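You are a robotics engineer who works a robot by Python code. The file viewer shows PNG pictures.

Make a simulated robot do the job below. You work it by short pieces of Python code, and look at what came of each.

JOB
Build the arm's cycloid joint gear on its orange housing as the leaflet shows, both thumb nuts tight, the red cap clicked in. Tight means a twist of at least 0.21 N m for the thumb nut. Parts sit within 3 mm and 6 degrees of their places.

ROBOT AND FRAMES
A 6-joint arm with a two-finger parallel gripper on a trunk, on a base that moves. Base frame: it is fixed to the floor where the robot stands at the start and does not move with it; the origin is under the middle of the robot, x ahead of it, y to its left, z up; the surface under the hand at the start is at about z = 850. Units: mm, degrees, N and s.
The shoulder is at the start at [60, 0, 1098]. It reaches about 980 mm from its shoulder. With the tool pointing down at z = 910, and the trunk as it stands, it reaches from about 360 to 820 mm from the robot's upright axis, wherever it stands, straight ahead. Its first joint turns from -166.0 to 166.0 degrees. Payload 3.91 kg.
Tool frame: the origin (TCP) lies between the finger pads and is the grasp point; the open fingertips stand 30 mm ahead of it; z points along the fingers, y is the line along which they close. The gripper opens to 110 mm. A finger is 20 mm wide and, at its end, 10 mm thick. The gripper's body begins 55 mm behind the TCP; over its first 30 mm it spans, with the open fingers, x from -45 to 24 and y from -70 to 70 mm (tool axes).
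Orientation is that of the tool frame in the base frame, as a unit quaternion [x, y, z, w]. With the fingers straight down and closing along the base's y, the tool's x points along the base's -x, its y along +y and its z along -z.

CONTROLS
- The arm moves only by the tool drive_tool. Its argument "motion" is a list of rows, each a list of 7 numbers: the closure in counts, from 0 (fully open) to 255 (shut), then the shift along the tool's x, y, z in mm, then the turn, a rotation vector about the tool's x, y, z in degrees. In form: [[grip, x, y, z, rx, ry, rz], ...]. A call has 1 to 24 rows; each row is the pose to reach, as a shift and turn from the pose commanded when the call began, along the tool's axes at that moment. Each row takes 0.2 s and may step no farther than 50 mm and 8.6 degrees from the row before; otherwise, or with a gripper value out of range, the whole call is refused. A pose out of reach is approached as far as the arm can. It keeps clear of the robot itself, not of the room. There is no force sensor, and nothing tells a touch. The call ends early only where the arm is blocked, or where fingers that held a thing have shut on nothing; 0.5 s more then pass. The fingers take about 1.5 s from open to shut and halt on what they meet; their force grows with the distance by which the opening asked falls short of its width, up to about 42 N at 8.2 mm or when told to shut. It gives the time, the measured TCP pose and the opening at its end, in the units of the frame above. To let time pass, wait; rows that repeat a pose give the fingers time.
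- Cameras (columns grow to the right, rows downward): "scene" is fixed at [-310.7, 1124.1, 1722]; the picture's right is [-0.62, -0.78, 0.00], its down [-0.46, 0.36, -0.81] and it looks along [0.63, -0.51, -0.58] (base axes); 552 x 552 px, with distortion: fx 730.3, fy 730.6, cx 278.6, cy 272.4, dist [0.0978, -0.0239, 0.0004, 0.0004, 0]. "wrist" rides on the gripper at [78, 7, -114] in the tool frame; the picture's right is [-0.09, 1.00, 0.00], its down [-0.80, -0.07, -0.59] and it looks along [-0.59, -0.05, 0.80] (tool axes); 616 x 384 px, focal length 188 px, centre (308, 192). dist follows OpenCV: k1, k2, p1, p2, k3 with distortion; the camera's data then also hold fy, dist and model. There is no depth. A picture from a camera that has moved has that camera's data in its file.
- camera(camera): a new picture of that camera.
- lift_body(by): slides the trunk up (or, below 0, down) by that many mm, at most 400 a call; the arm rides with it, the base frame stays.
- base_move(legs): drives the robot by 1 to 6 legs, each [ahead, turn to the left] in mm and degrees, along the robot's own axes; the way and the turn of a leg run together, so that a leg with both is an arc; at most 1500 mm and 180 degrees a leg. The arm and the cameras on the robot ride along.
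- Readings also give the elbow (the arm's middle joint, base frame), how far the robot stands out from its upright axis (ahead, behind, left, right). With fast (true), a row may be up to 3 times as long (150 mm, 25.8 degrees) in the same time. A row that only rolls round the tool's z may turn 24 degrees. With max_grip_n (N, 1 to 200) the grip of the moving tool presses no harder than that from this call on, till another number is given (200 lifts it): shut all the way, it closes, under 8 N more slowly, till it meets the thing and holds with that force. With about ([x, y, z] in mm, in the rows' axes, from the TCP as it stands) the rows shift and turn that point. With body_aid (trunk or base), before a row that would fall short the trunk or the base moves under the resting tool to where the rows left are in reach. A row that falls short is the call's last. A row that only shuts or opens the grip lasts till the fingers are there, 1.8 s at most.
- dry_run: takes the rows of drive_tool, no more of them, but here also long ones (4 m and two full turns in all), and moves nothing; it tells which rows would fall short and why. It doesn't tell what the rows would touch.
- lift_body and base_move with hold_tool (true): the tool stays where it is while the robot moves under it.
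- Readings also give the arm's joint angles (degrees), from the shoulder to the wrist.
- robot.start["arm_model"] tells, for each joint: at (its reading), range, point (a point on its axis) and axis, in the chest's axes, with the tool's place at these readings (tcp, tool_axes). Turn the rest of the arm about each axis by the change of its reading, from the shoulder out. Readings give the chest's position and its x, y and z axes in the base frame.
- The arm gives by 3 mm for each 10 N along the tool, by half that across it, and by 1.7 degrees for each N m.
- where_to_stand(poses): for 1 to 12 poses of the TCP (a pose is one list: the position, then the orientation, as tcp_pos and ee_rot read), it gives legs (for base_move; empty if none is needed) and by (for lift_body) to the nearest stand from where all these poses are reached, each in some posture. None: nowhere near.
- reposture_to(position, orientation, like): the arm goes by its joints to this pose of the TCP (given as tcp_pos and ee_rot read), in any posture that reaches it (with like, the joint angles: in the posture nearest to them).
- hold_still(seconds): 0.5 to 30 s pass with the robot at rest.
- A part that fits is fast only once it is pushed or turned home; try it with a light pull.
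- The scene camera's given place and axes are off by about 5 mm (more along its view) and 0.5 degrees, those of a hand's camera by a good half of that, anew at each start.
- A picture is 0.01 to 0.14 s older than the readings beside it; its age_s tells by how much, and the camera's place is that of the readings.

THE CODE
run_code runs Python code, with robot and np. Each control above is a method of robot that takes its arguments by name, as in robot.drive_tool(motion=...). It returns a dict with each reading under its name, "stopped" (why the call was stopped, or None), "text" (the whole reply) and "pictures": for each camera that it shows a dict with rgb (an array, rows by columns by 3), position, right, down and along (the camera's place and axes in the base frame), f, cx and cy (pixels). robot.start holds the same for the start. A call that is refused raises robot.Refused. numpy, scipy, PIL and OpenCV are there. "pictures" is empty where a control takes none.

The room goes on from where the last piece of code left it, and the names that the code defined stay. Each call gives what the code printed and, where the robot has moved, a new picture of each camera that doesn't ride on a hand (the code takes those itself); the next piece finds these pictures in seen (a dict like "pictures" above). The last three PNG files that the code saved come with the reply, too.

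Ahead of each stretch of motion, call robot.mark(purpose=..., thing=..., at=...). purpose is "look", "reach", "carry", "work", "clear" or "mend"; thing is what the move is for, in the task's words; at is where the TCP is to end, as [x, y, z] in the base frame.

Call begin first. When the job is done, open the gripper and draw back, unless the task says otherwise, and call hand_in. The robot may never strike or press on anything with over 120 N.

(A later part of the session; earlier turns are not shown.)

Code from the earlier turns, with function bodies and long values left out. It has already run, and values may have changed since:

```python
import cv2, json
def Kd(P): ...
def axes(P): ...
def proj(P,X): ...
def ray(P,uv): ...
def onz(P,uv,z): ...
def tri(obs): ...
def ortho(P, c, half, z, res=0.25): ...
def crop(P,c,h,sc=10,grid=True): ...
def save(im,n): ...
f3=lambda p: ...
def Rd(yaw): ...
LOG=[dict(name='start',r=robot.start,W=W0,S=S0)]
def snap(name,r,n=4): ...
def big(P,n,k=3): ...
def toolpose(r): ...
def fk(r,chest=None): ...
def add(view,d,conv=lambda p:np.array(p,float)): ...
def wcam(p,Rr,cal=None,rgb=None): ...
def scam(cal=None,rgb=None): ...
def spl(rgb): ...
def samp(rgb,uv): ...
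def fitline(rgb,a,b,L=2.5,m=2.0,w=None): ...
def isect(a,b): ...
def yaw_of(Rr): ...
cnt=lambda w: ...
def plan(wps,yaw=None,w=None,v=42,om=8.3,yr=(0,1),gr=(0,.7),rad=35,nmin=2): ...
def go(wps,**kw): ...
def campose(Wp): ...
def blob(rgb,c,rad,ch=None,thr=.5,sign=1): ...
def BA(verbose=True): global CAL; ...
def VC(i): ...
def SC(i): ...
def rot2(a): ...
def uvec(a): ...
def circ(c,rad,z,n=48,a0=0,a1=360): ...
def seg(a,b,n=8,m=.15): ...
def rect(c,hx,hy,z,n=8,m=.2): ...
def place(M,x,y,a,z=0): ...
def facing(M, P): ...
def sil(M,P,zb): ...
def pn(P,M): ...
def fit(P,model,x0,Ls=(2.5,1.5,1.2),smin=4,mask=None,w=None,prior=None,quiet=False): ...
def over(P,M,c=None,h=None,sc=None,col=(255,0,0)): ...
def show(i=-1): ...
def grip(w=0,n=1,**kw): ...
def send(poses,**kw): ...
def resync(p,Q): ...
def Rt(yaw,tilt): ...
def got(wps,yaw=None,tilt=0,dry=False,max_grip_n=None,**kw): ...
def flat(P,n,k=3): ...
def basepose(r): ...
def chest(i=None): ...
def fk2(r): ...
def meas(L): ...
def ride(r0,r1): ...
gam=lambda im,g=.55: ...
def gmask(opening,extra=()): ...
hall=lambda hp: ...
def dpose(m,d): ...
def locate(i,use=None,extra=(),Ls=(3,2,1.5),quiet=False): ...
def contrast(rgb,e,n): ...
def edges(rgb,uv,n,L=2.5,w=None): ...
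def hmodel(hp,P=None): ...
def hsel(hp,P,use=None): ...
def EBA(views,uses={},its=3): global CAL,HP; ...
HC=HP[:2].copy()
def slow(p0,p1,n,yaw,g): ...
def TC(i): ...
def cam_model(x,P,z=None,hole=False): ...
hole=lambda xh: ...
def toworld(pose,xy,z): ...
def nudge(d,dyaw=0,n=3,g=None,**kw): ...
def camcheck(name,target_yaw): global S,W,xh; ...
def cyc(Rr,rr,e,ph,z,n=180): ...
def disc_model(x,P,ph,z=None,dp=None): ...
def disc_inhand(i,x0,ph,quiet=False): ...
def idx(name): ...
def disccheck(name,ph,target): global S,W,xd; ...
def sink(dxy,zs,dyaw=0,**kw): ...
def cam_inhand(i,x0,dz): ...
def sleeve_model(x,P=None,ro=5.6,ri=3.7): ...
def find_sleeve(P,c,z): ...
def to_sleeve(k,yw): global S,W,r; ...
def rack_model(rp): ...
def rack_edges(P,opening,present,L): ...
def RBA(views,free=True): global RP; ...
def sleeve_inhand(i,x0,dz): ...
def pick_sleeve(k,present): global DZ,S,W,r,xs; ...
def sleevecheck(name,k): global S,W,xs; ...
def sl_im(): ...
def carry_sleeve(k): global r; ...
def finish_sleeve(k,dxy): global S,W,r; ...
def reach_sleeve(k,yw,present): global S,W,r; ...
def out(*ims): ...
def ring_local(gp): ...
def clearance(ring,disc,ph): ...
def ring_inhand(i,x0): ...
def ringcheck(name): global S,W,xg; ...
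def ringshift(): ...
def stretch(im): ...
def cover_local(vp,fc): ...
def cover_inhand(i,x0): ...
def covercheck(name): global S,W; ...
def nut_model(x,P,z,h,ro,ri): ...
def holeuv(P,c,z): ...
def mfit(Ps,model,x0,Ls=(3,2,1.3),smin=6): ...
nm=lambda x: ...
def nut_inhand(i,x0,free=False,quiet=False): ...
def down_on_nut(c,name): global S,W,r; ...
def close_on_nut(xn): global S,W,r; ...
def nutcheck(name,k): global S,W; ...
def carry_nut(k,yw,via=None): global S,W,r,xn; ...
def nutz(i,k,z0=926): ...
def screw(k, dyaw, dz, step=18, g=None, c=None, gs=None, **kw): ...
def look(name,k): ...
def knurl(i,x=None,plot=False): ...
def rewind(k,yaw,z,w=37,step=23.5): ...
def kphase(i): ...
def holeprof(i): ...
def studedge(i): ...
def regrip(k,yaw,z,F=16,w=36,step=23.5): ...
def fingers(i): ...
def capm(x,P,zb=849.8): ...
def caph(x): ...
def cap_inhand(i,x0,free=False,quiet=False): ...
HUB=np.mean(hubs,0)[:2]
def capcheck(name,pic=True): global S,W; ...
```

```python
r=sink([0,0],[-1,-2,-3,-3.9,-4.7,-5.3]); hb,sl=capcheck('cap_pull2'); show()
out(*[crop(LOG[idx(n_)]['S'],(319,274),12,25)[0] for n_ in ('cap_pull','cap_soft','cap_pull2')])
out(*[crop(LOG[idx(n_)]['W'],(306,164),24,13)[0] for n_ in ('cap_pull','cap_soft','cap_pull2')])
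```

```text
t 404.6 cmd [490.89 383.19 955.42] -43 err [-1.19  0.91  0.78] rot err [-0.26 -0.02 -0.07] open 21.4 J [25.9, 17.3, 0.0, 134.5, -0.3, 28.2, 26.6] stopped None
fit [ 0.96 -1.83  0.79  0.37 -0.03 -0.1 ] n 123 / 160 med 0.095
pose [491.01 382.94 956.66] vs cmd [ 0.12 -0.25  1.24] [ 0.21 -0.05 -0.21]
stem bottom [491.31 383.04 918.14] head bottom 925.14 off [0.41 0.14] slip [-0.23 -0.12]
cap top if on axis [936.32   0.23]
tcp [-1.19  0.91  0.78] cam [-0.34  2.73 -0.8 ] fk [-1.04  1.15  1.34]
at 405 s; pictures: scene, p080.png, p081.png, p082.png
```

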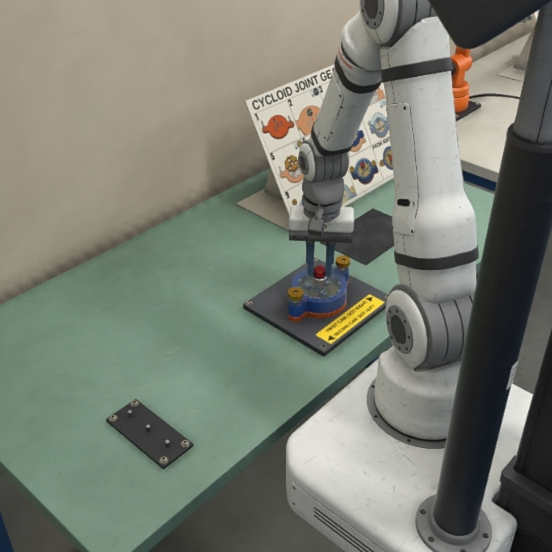

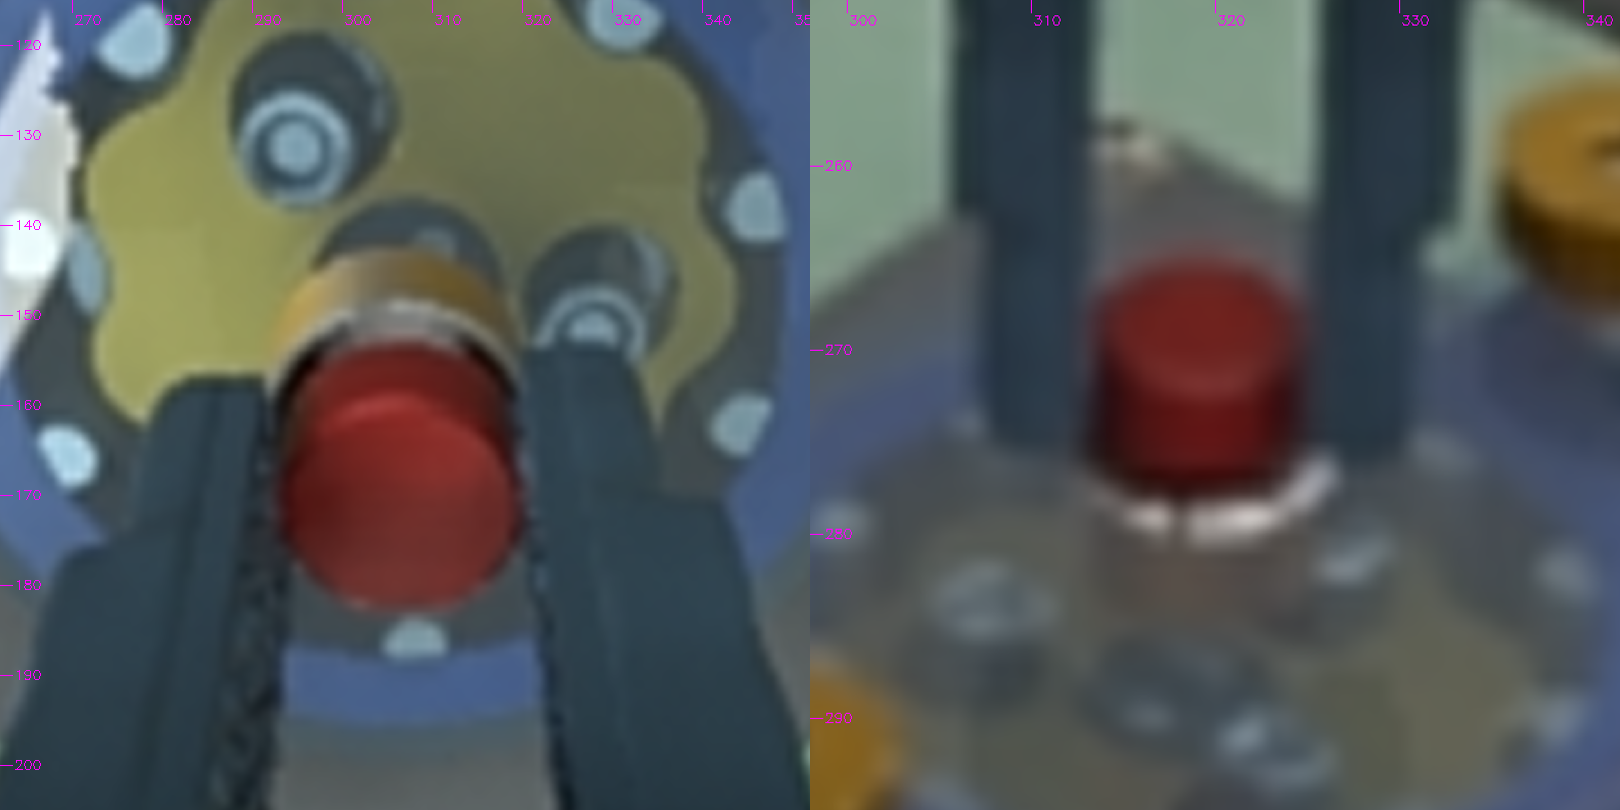

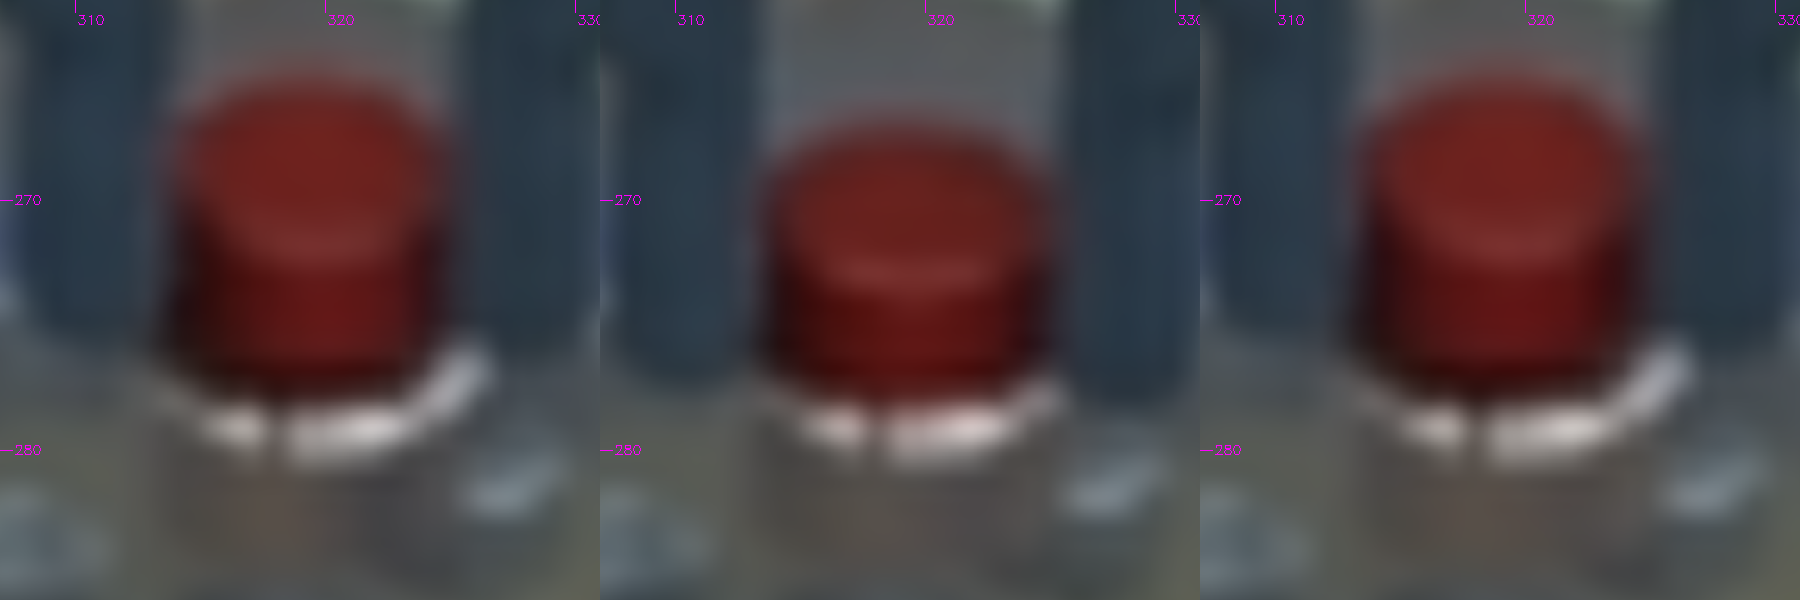

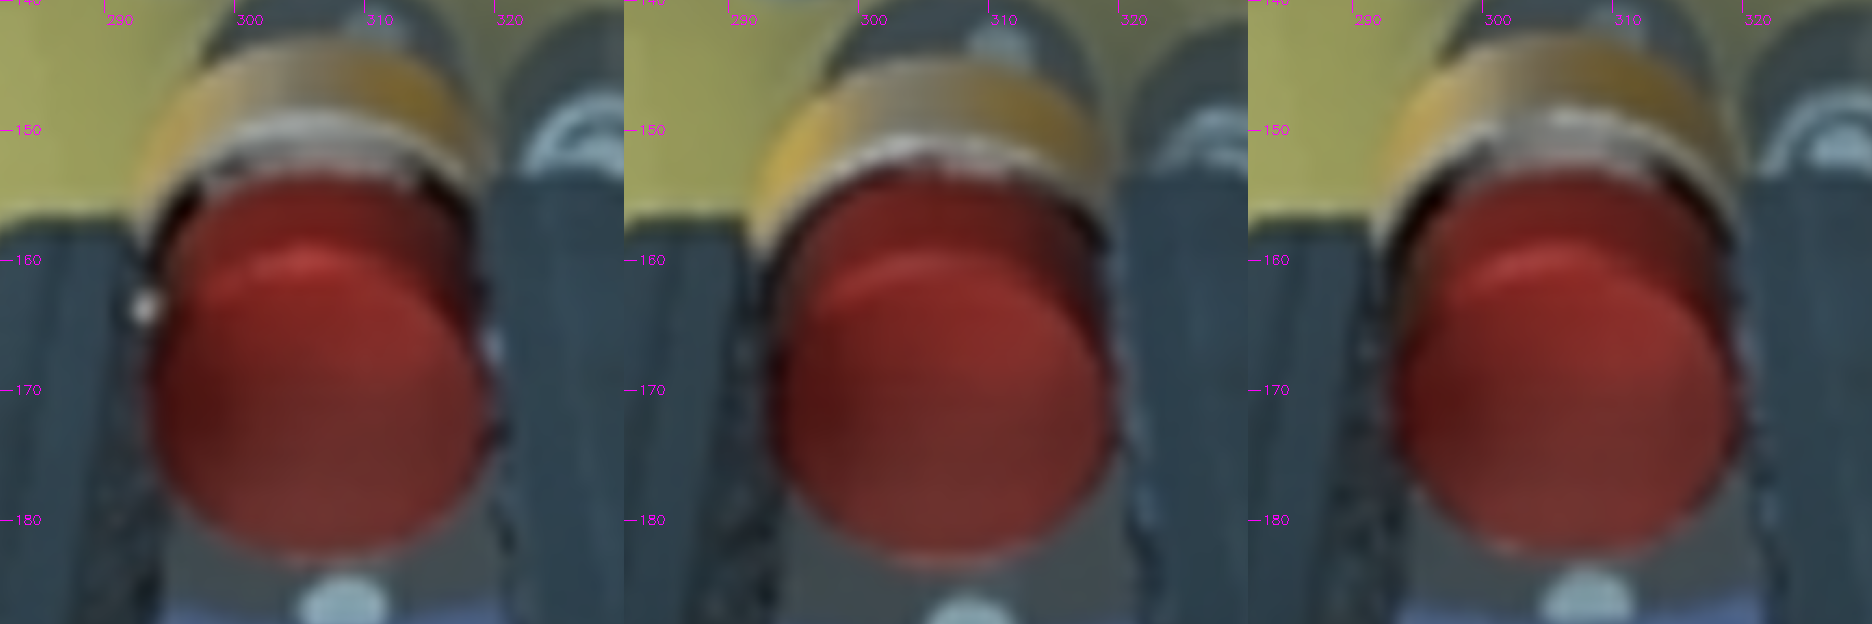

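```python
robot.mark(purpose='work',thing='red cap',at=[*HUB,953.5])
r=sink([-.05,0],[-1,-4.5,-8.5,-11,-11,-9,-6.5,-4,-1.6,.4,1.9,2.9],max_grip_n=12); hb,sl=capcheck('cap_in3',False); show()
assert hb[2]<917.5 and np.abs(sl).max()<1
r=grip(28); hb,sl=capcheck('cap_rel'); show()
out(*[crop(LOG[idx(n_)]['S'],(319,274),12,25)[0] for n_ in ('cap_soft','cap_in3','cap_rel')])
out(*[crop(LOG[idx(n_)]['W'],(306,164),24,13)[0] for n_ in ('cap_soft','cap_in3','cap_rel')])
```

```text
t 407.2 cmd [490.84 383.19 952.52] -43 err [0.46 2.11 1.28] rot err [-0.21  0.08 -0.18] open 21.0 J [25.8, 17.7, 0.0, 134.4, -0.6, 27.9, 27.0] stopped None
fit [ 0.16 -1.8  -0.    0.35 -0.04 -0.14] n 117 / 160 med 0.122
pose [490.97 382.95 953.96] vs cmd [ 0.13 -0.24  1.44] [ 0.14  0.04 -0.26]
stem bottom [491.21 383.   915.44] head bottom 922.44 off [0.3 0.1] slip [-0.5  0.3]
cap top if on axis [933.27   0.31]
tcp [0.46 2.11 1.28] cam [-0.66  1.82  1.18] fk [0.07 0.83 1.83]
t 408.5 cmd [490.84 383.19 952.52] -43 err [-0.24  1.81  0.88] rot err [-0.04 -0.11 -0.18] open 28.5 J [25.9, 17.8, 0.0, 134.5, 0.3, 27.7, 26.2] stopped None
fit [ 1.27 -1.23  0.29  0.33  0.01 -0.07] n 121 / 160 med 0.116
pose [491.87 383.85 953.04] vs cmd [1.03 0.66 0.52] [ 0.43 -0.05 -0.26]
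stem bottom [492.16 384.1  914.52] head bottom 921.52 off [1.26 1.2 ] slip [ 0.44 -1.53]
cap top if on axis [933.8    0.17]
tcp [-0.24  1.81  0.88] cam [-0.79  2.06 -1.02] fk [0.15 1.96 0.7 ]
at 409 s; pictures: scene, p083.png, p084.png, p085.png
```

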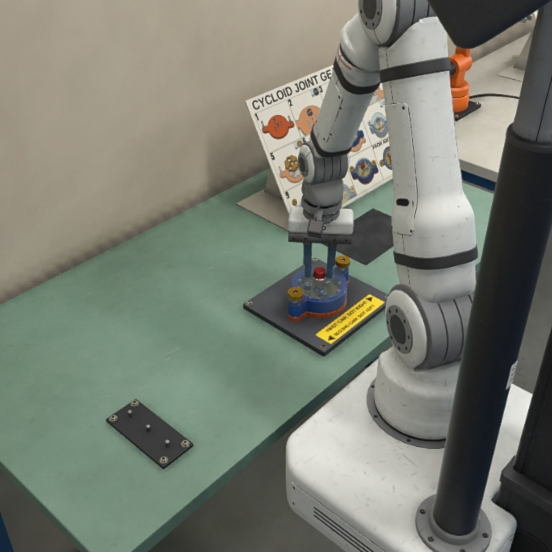

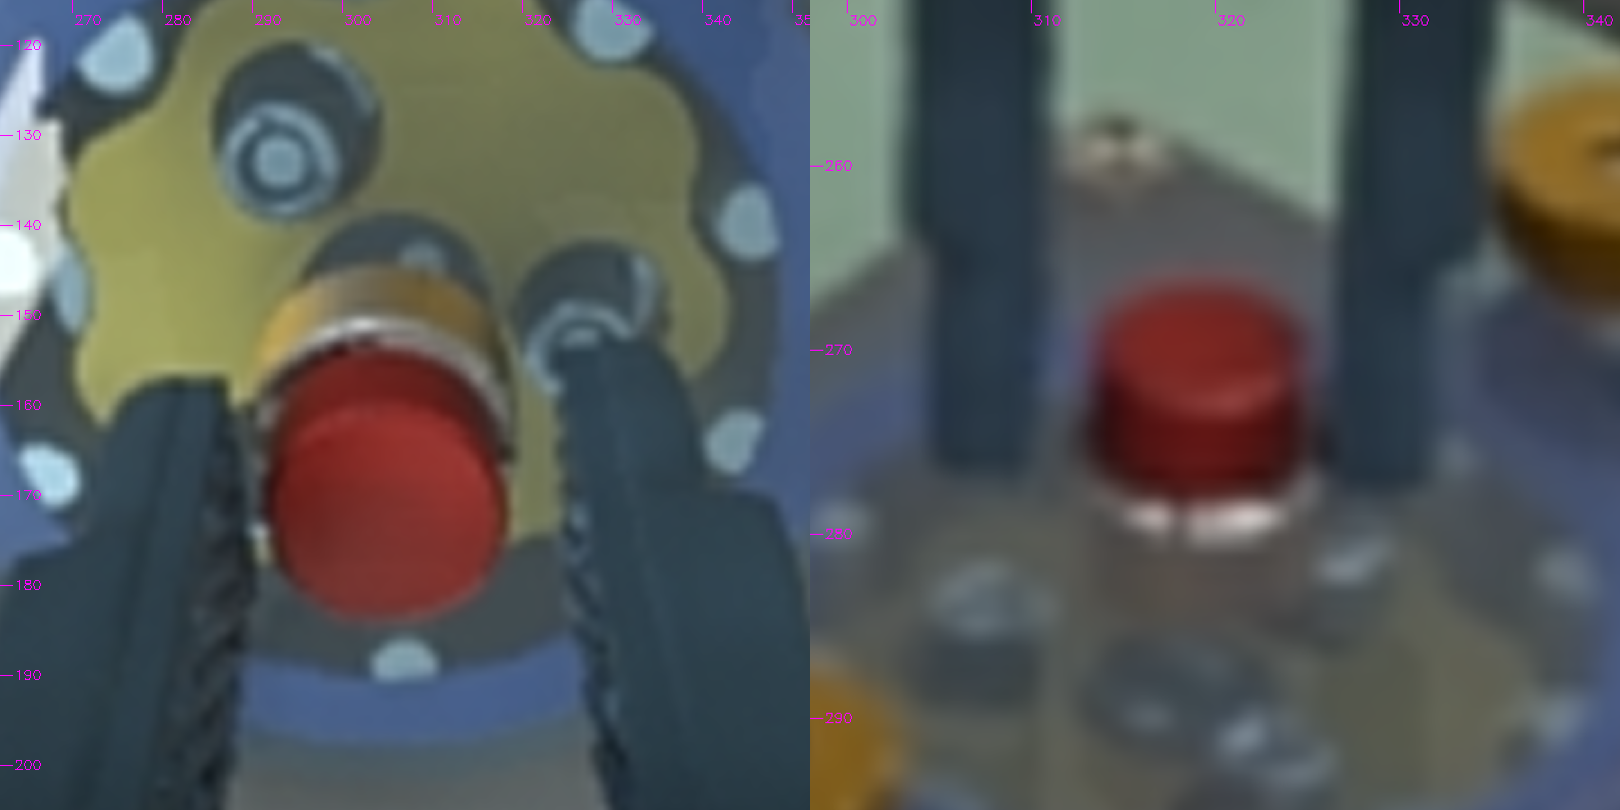

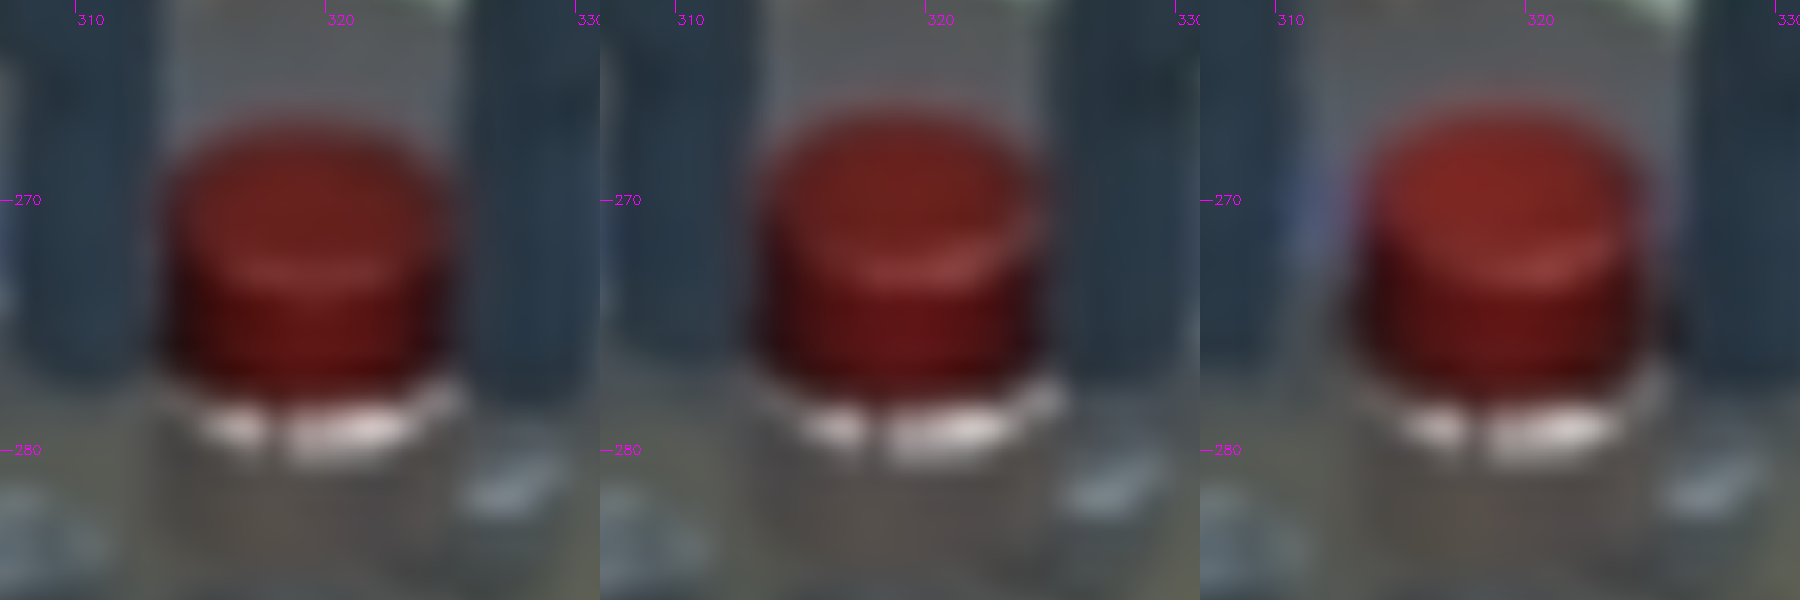

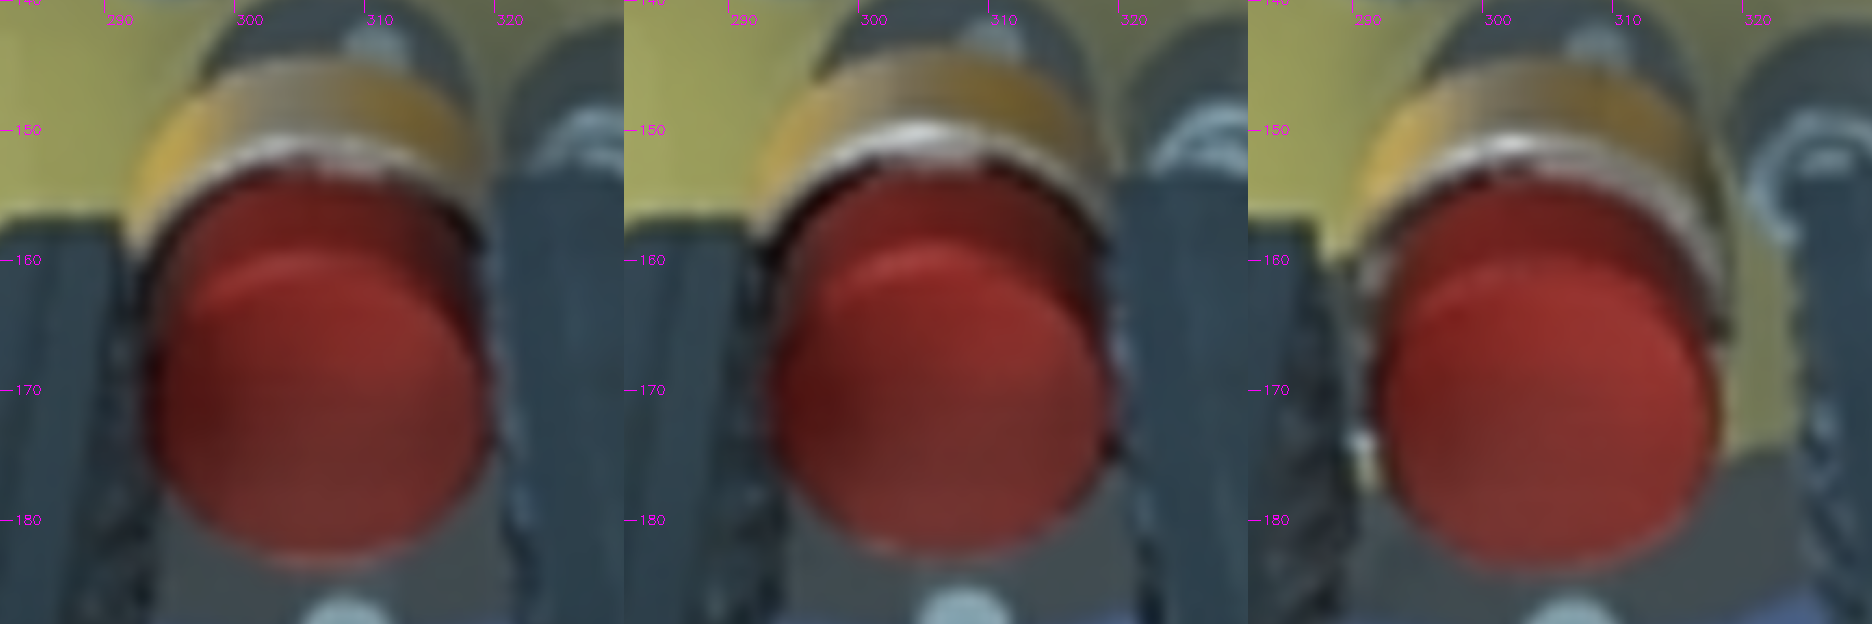

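```python
robot.mark(purpose='work',thing='red cap',at=[*HUB,962])
c=HUB+[-.1,.1]
r=send([((*c,957),-43,cnt(28)),((*c,965),-43,cnt(28)),((*c,971),-43,cnt(28)),((*c,971),-43,255)],max_grip_n=20)
W,S=snap('cap_above',r)
assert r['opening']<4
r=sink([0,0],[2,4,6,8,10,12,14,15.6,16.6,17]); W,S=snap('cap_top',r,6); show()
pp,Q=locate(-1,use=('label','plate'),extra=LOG[idx('cap_over')]['extra'])
out(*[crop(LOG[idx(n_)]['S'],(319,270),14,17)[0] for n_ in ('cap_rel','cap_above','cap_soft','cap_top')])
out(*[crop(LOG[idx(n_)]['W'],(306,160),24,13)[0] for n_ in ('cap_soft','cap_above','cap_top')])
```

```text
t 411.4 cmd [490.81 383.   971.  ] -43 err [-0.91  1.6   0.  ] rot err [ 0.    0.   -0.07] open 0.0 J [26.1, 15.0, 0.0, 134.1, 0.2, 30.9, 26.1] stopped None
t 413.5 cmd [490.81 383.   954.  ] -43 err [-1.41  2.1  10.3 ] rot err [ 0.32 -0.13 -0.18] open 0.0 J [26.3, 16.3, 0.0, 134.1, 0.7, 29.6, 25.5] stopped None
tcp [-1.41  2.1  10.3 ] cam [-0.51  1.17  9.44] fk [-0.78  1.78  9.78]
fit [-0.22 -0.87  0.79  0.05 -0.02 -0.11] n 131 / 160 med 0.124
pose [489.69 383.77 964.65] vs cmd [-1.12  0.77 10.65] [ 0.38 -0.18 -0.29]
at 414 s; pictures: scene, p086.png, p087.png
```

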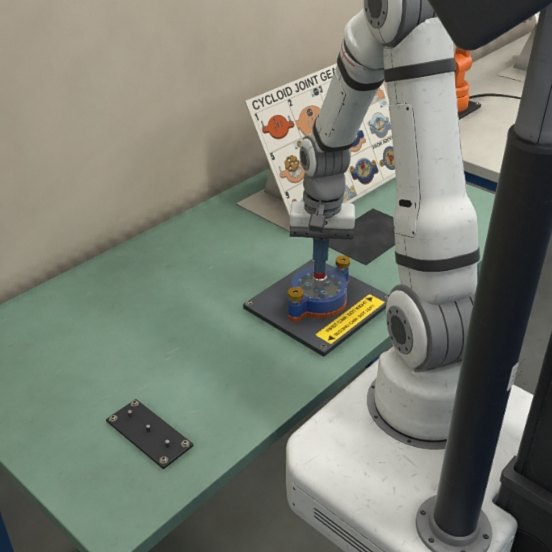

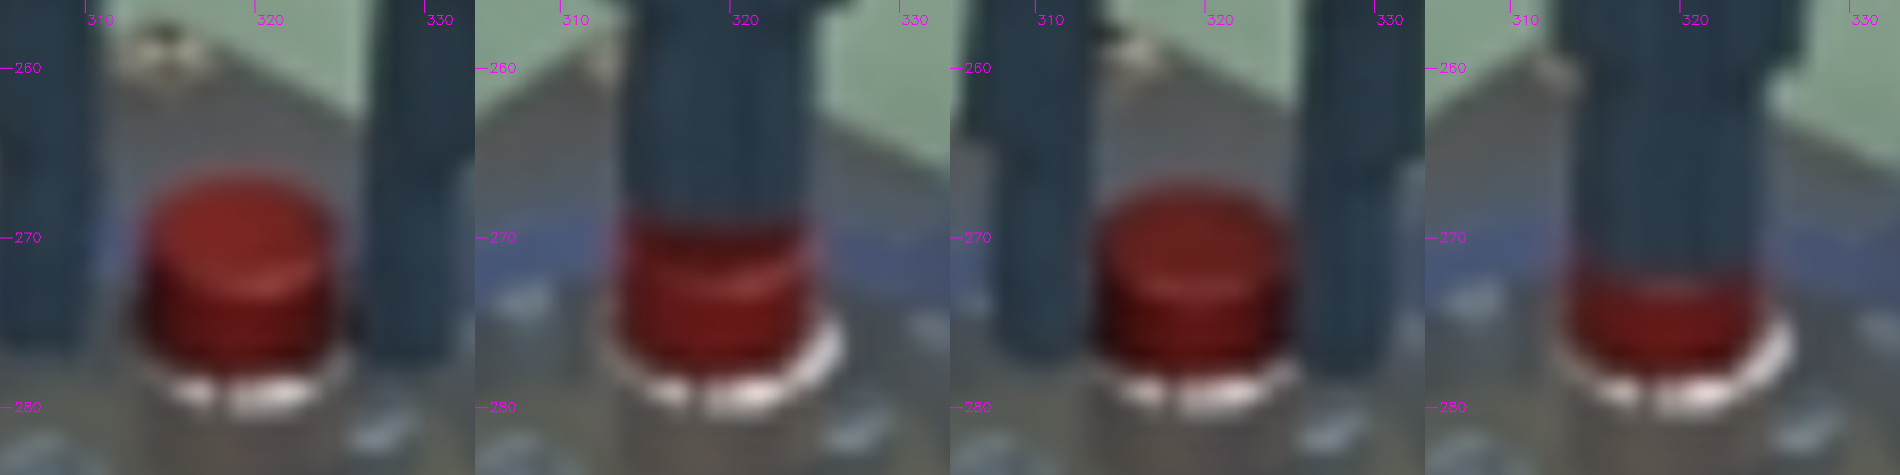

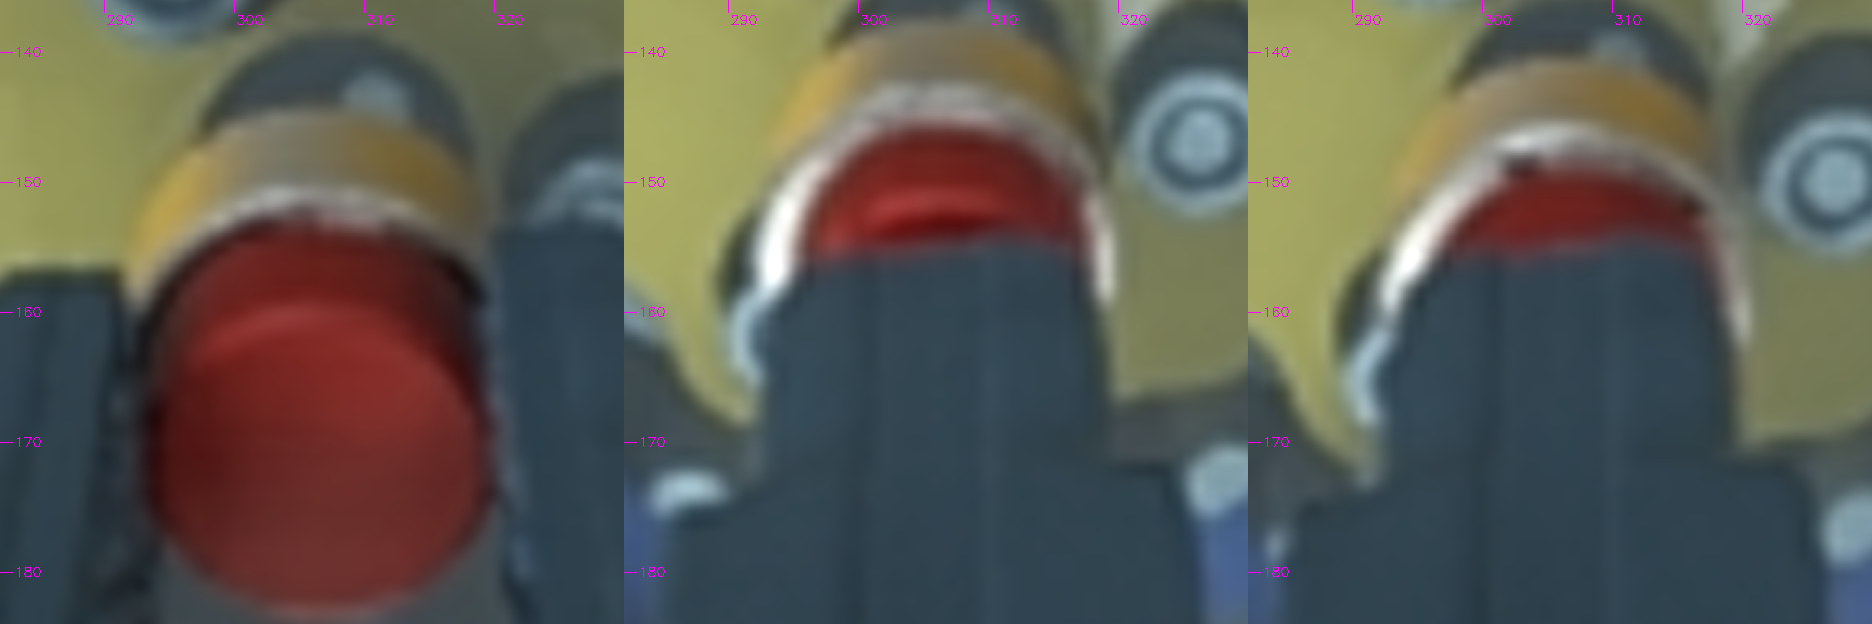

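```python
np.set_printoptions(linewidth=200)
W,S=snap('cap_top_b',r,16); LOG[-1]['pose']=LOG[idx('cap_top')]['pose']
ns=('cap_3','cap_press1','cap_pull','cap_in2','cap_press2','cap_soft','cap_in3','cap_rel','cap_above','cap_top','cap_top_b')
for n_ in ns:
    a=LOG[idx(n_)]['S']['rgb'].astype(float)[264:283,318:321].mean(1); print(n_.ljust(11),'R',a[:,0].round().astype(int)); print(' '*11,'G',a[:,1].round().astype(int))
ims=[]
for n_ in ns:
    V=VC(idx(n_)); th=np.radians(np.arange(137-100,137+100,1.)); rr=np.arange(6,20,.05); T,RR=np.meshgrid(th,rr)
    X=np.stack([HUB[0]+RR*np.cos(T),HUB[1]+RR*np.sin(T),0*T+920.5],-1).reshape(-1,3); uv=proj(V,X).reshape(*T.shape,2)
    im=cv2.remap(V['rgb'],uv[...,0].astype(np.float32),uv[...,1].astype(np.float32),cv2.INTER_CUBIC); ims.append(im)
    p=im[:,75:125].astype(float).mean(1); red=p[:,0]-p[:,1]; g=np.gradient(red); m=(rr>9)&(rr<12); j=np.argmin(np.where(m,g,1e9))
    gb=np.gradient(p[:,2]); k=np.argmin(np.where((rr>11.5)&(rr<14.5),gb,1e9)); k2=np.argmax(np.where((rr>9)&(rr<11.2),np.gradient(p[:,1]),-1e9))
    print(n_,round(rr[j],2),round(rr[k2],2),round(rr[k],2),round(rr[k]-rr[j],2))
out(np.vstack([np.hstack(ims[:6]),np.hstack(ims[5:])]))
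```

```text
cap_3       R [ 90 102  95 102 108 108 108 111 124 105  93  91  87  73  77 136 124  88  84]
            G [ 86  80  48  36  34  34  34  37  48  30  19  20  22  23  48 125 118  82  77]
cap_press1  R [ 84  86  94  92  89  96 101 101 103 115 100  89  87  76  88 144 124  86  83]
            G [ 87  88  86  63  38  33  34  32  34  46  31  20  20  18  49 125 117  81  77]
cap_pull    R [ 94 102  99 106 109 109 108 112 113  95  92  92  85  58  69 134 124  88  83]
            G [ 82  68  43  36  34  34  34  41  44  27  22  24  25  16  47 125 118  82  76]
cap_in2     R [ 84  88 100  93  98 105 107 105 107 115  92  88  87  76  86 140 122  83  80]
            G [ 88  88  84  51  36  34  34  33  36  46  23  19  20  19  49 123 115  79  75]
cap_press2  R [ 84  86  94  91  89  96 100  99 102 115 100  89  86  76  88 144 123  83  81]
            G [ 87  88  86  62  38  34  33  31  34  46  31  19  19  18  49 124 116  79  76]
cap_soft    R [ 84  86  94  92  91  99 103 102 105 117 100  92  91  82  92 145 127  88  83]
            G [ 88  89  86  62  39  34  34  33  35  47  30  22  22  21  50 125 118  84  78]
cap_in3     R [ 85  89 100  94 100 106 106 106 114 127  98  93  92  81  88 140 124  87  83]
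            G [ 87  86  80  47  34  34  34  33  41  53  25  21  22  22  50 123 118  83  78]
cap_rel     R [ 85  92 107 108 117 122 124 122 126 127 100  94  93  82  89 140 125  88  84]
            G [ 87  86  79  51  39  38  39  38  45  49  25  22  24  23  51 123 118  83  77]
cap_above   R [ 42  42  42  43  49  59  66  76  94 115 102 101 100  88  93 143 128  91  88]
            G [ 58  57  57  57  55  47  29  22  31  44  28  24  26  24  51 124 121  86  82]
cap_top     R [ 42  42  42  42  42  43  44  47  62  91  94  98  98  86  91 142 128  91  87]
            G [ 58  57  58  58  58  58  58  56  52  53  32  25  26  25  51 124 121  86  81]
cap_top_b   R [ 42  42  42  42  42  42  44  47  62  91  94  98  99  86  91 142 128  91  88]
            G [ 58  58  58  58  58  58  58  56  53  53  32  25  26  24  51 123 120  86  81]
cap_3 9.05 9.05 12.95 3.9
cap_press1 10.7 11.15 13.15 2.45
cap_pull 9.15 9.05 13.0 3.85
cap_in2 10.4 11.2 12.95 2.55
cap_press2 10.65 11.2 13.05 2.4
cap_soft 10.55 11.2 13.05 2.5
cap_in3 9.95 11.2 13.05 3.1
cap_rel 9.65 11.15 13.0 3.35
cap_above 10.8 10.95 14.1 3.3
cap_top 10.35 11.2 13.35 3.0
cap_top_b 10.35 11.2 13.35 3.0
at 414 s; pictures: p088.png
```

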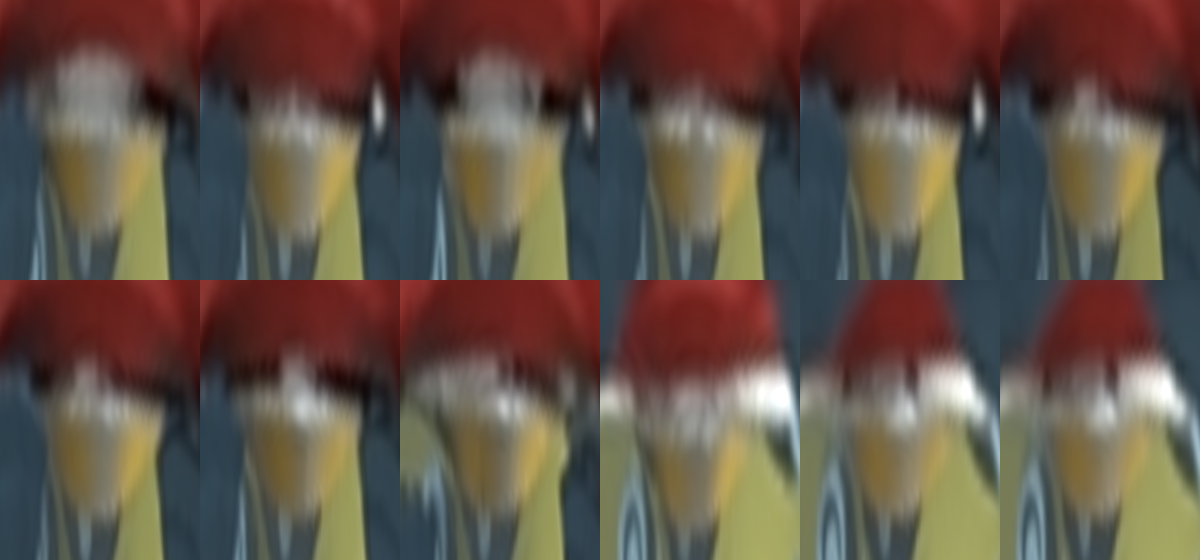

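```python
Ps=[VC(idx(n_)) for n_ in ('nut1_over','nut1_on','nut0_t10','nut0_t8','nut1_t4','nut1_t3','nut0_t1','nut0_t4','nut0_t7')]
hm=lambda x:np.vstack([circ(x[:2],x[3],x[2],48),circ(x[:2],x[4],x[2],36)])
xh=mfit(Ps,hm,[*HUB,920.3,12.45,7.5]); print(xh[:2]-HC)
out(*[over(P,hm(xh),h=32,sc=8) for P in (Ps[1],Ps[4],Ps[6],Ps[7])])
i=idx('cap_hover'); Sx=SC(idx('nutB_hover'))
print(fit(Sx,lambda y:hm([*(xh[:2]+y[1]*uvec(47)[:2]),y[0],*xh[3:]]),[920,0]))
out(crop(LOG[1]['W'],(55,185),(55,45),8)[0],crop(LOG[7]['W'],(130,200),(70,35),7)[0])
out(crop(LOG[19]['W'],(110,262),(90,42),6)[0],crop(LOG[idx('nutB_hover')]['S'],(335,195),(40,30),10)[0])
```

```text
mfit [490.91 383.01 920.67  12.45   7.43] 0.26062546323097624
[0.3  0.55]
fit [919.07   0.01] n 84 / 84 med 0.16
[919.07   0.01]
at 414 s; pictures: p089.png, p090.png, p091.png
```

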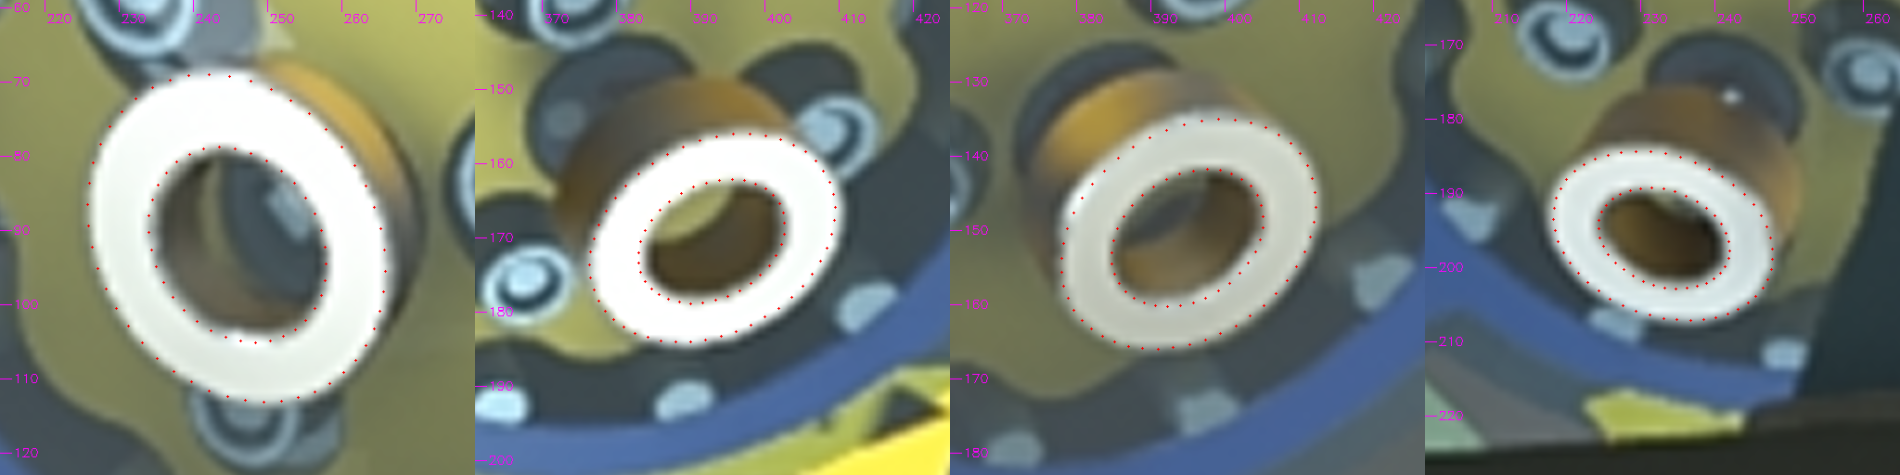

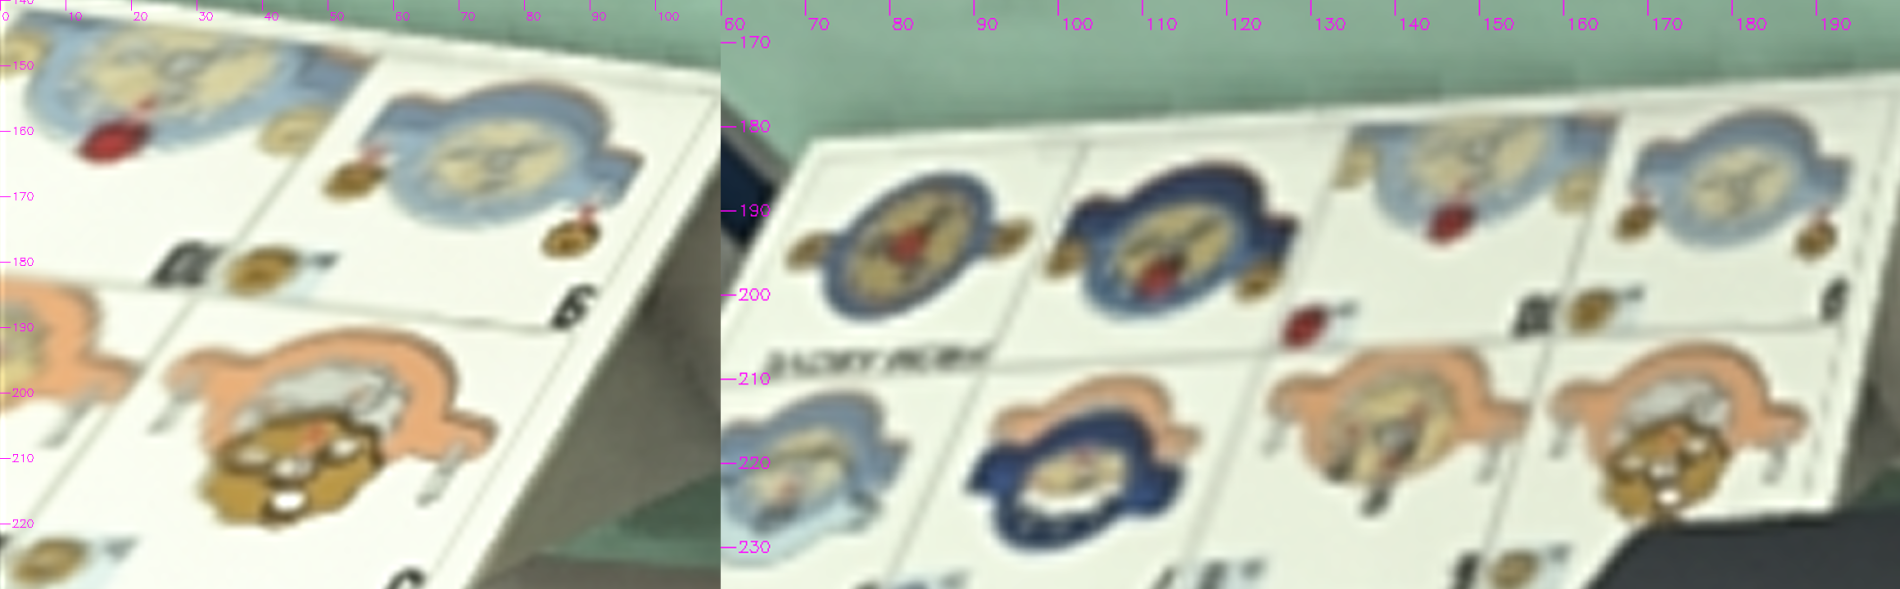

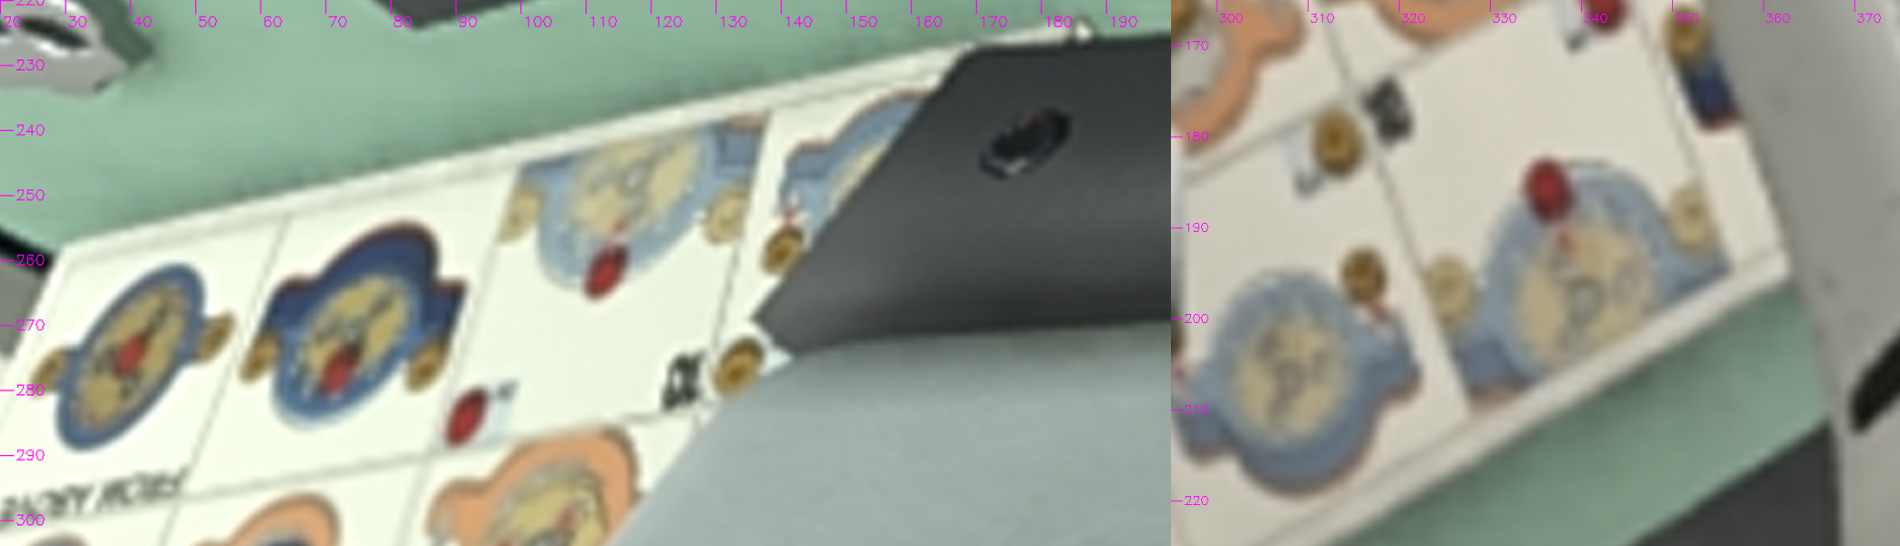

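```python
r=sink([.3,-.3],[1.3,2.8,4.2,5.4,6.2]); W,S=snap('cap_top2',r,8); show()
pp,Q=locate(-1,use=('label','plate'),extra=LOG[idx('cap_over')]['extra'])
for n_ in ('cap_top','cap_top2'):
    a=LOG[idx(n_)]['S']['rgb'].astype(float)[264:283,318:321].mean(1); print(n_.ljust(11),'R',a[:,0].round().astype(int)); print(' '*11,'G',a[:,1].round().astype(int))
out(*[crop(LOG[idx(n_)]['S'],(319,270),14,17)[0] for n_ in ('cap_top','cap_top2')],*[crop(LOG[idx(n_)]['W'],(306,154),18,13)[0] for n_ in ('cap_top','cap_top2')])
```

```text
t 414.6 cmd [491.11 382.7  947.8 ] -43 err [-1.81  2.4  16.5 ] rot err [ 0.38 -0.27 -0.18] open 0.0 J [26.3, 16.5, 0.0, 134.0, 0.8, 29.6, 25.4] stopped None
tcp [-1.81  2.4  16.5 ] cam [-0.93  1.4  15.51] fk [-1.47  1.6  16.96]
fit [-0.29 -0.73  0.31  0.06 -0.13 -0.13] n 131 / 160 med 0.153
pose [489.41 383.76 964.44] vs cmd [-1.7   1.06 16.64] [ 0.44 -0.36 -0.31]
cap_top     R [ 42  42  42  42  42  43  44  47  62  91  94  98  98  86  91 142 128  91  87]
            G [ 58  57  58  58  58  58  58  56  52  53  32  25  26  25  51 124 121  86  81]
cap_top2    R [ 43  43  42  42  42  42  43  47  61  89  95 100 100  87  91 143 129  91  88]
            G [ 59  59  58  58  58  58  58  56  53  52  32  25  25  24  50 124 121  86  82]
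at 415 s; pictures: scene, p092.png
```

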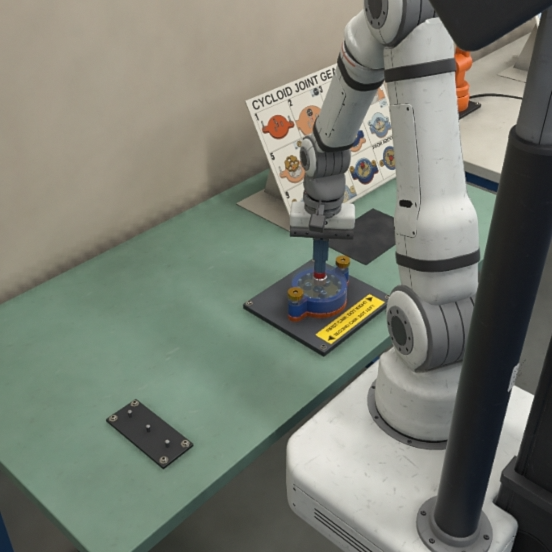

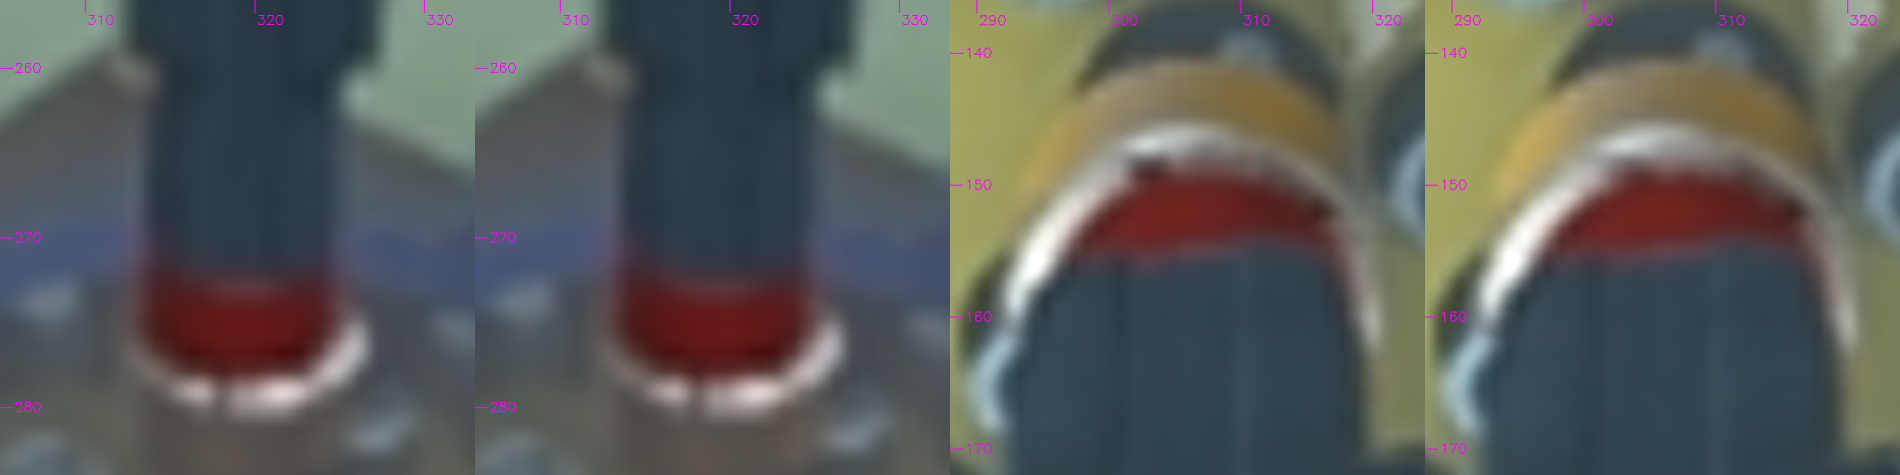

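```python
c=HUB+[-.1,.1]
r=send([((*c,z),-43,g) for z,g in ((951,255),(957,255),(963,255),(967.5,255),(969,cnt(10)),(969,cnt(30)))],max_grip_n=20)
hb,sl=capcheck('cap_after')
def topedge(n_):
    a=LOG[idx(n_)]['S']['rgb'].astype(float)[262:283,318:321].mean(1); print(n_.ljust(11),'R',a[:,0].round().astype(int)); print(' '*11,'G',a[:,1].round().astype(int))
    G=a[:,1]; lo=G[7:9].mean(); hi=G[1:3].mean(); return round(float(((G[4:7]-lo)/(hi-lo)).sum()),2)
for n_ in ('cap_soft','cap_rel','cap_after'): print(topedge(n_))
out(*[crop(LOG[idx(n_)]['S'],(319,274),12,25)[0] for n_ in ('cap_soft','cap_rel','cap_after')])
out(*[crop(LOG[idx(n_)]['W'],(306,158),24,13)[0] for n_ in ('cap_rel','cap_above','cap_after')])
```

```text
t 416.3 cmd [490.81 383.   969.  ] -43 err [ 0.29 -0.2   1.7 ] rot err [ 0.11 -0.04 -0.18] open 30.0 J [26.3, 15.4, 0.0, 134.0, 0.3, 30.5, 25.8] stopped None
fit [-0.31 -1.74 -0.06  0.17 -0.04 -0.14] n 121 / 160 med 0.138
pose [490.72 382.08 969.6 ] vs cmd [-0.09 -0.92  0.6 ] [ 0.29 -0.11 -0.3 ]
stem bottom [491.06 382.23 931.08] head bottom 938.08 off [ 0.15 -0.67] slip [-1.18  0.75]
cap top if on axis [948.22   0.41]
cap_soft    R [ 82  84  84  86  94  92  91  99 103 102 105 117 100  92  91  82  92 145 127  88  83]
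            G [ 85  86  88  89  86  62  39  34  34  33  35  47  30  22  22  21  50 125 118  84  78]
1.6
cap_rel     R [ 83  83  85  92 107 108 117 122 124 122 126 127 100  94  93  82  89 140 125  88  84]
            G [ 85  86  87  86  79  51  39  38  39  38  45  49  25  22  24  23  51 123 118  83  77]
1.12
cap_after   R [ 82  83  86  92 110 116 127 133 135 133 138 140 107  99  98  86  91 142 125  86  82]
            G [ 85  86  87  85  79  53  42  40  42  41  48  54  27  22  25  24  51 124 118  82  77]
1.1
at 416 s; pictures: scene, p093.png, p094.png, p095.png
```

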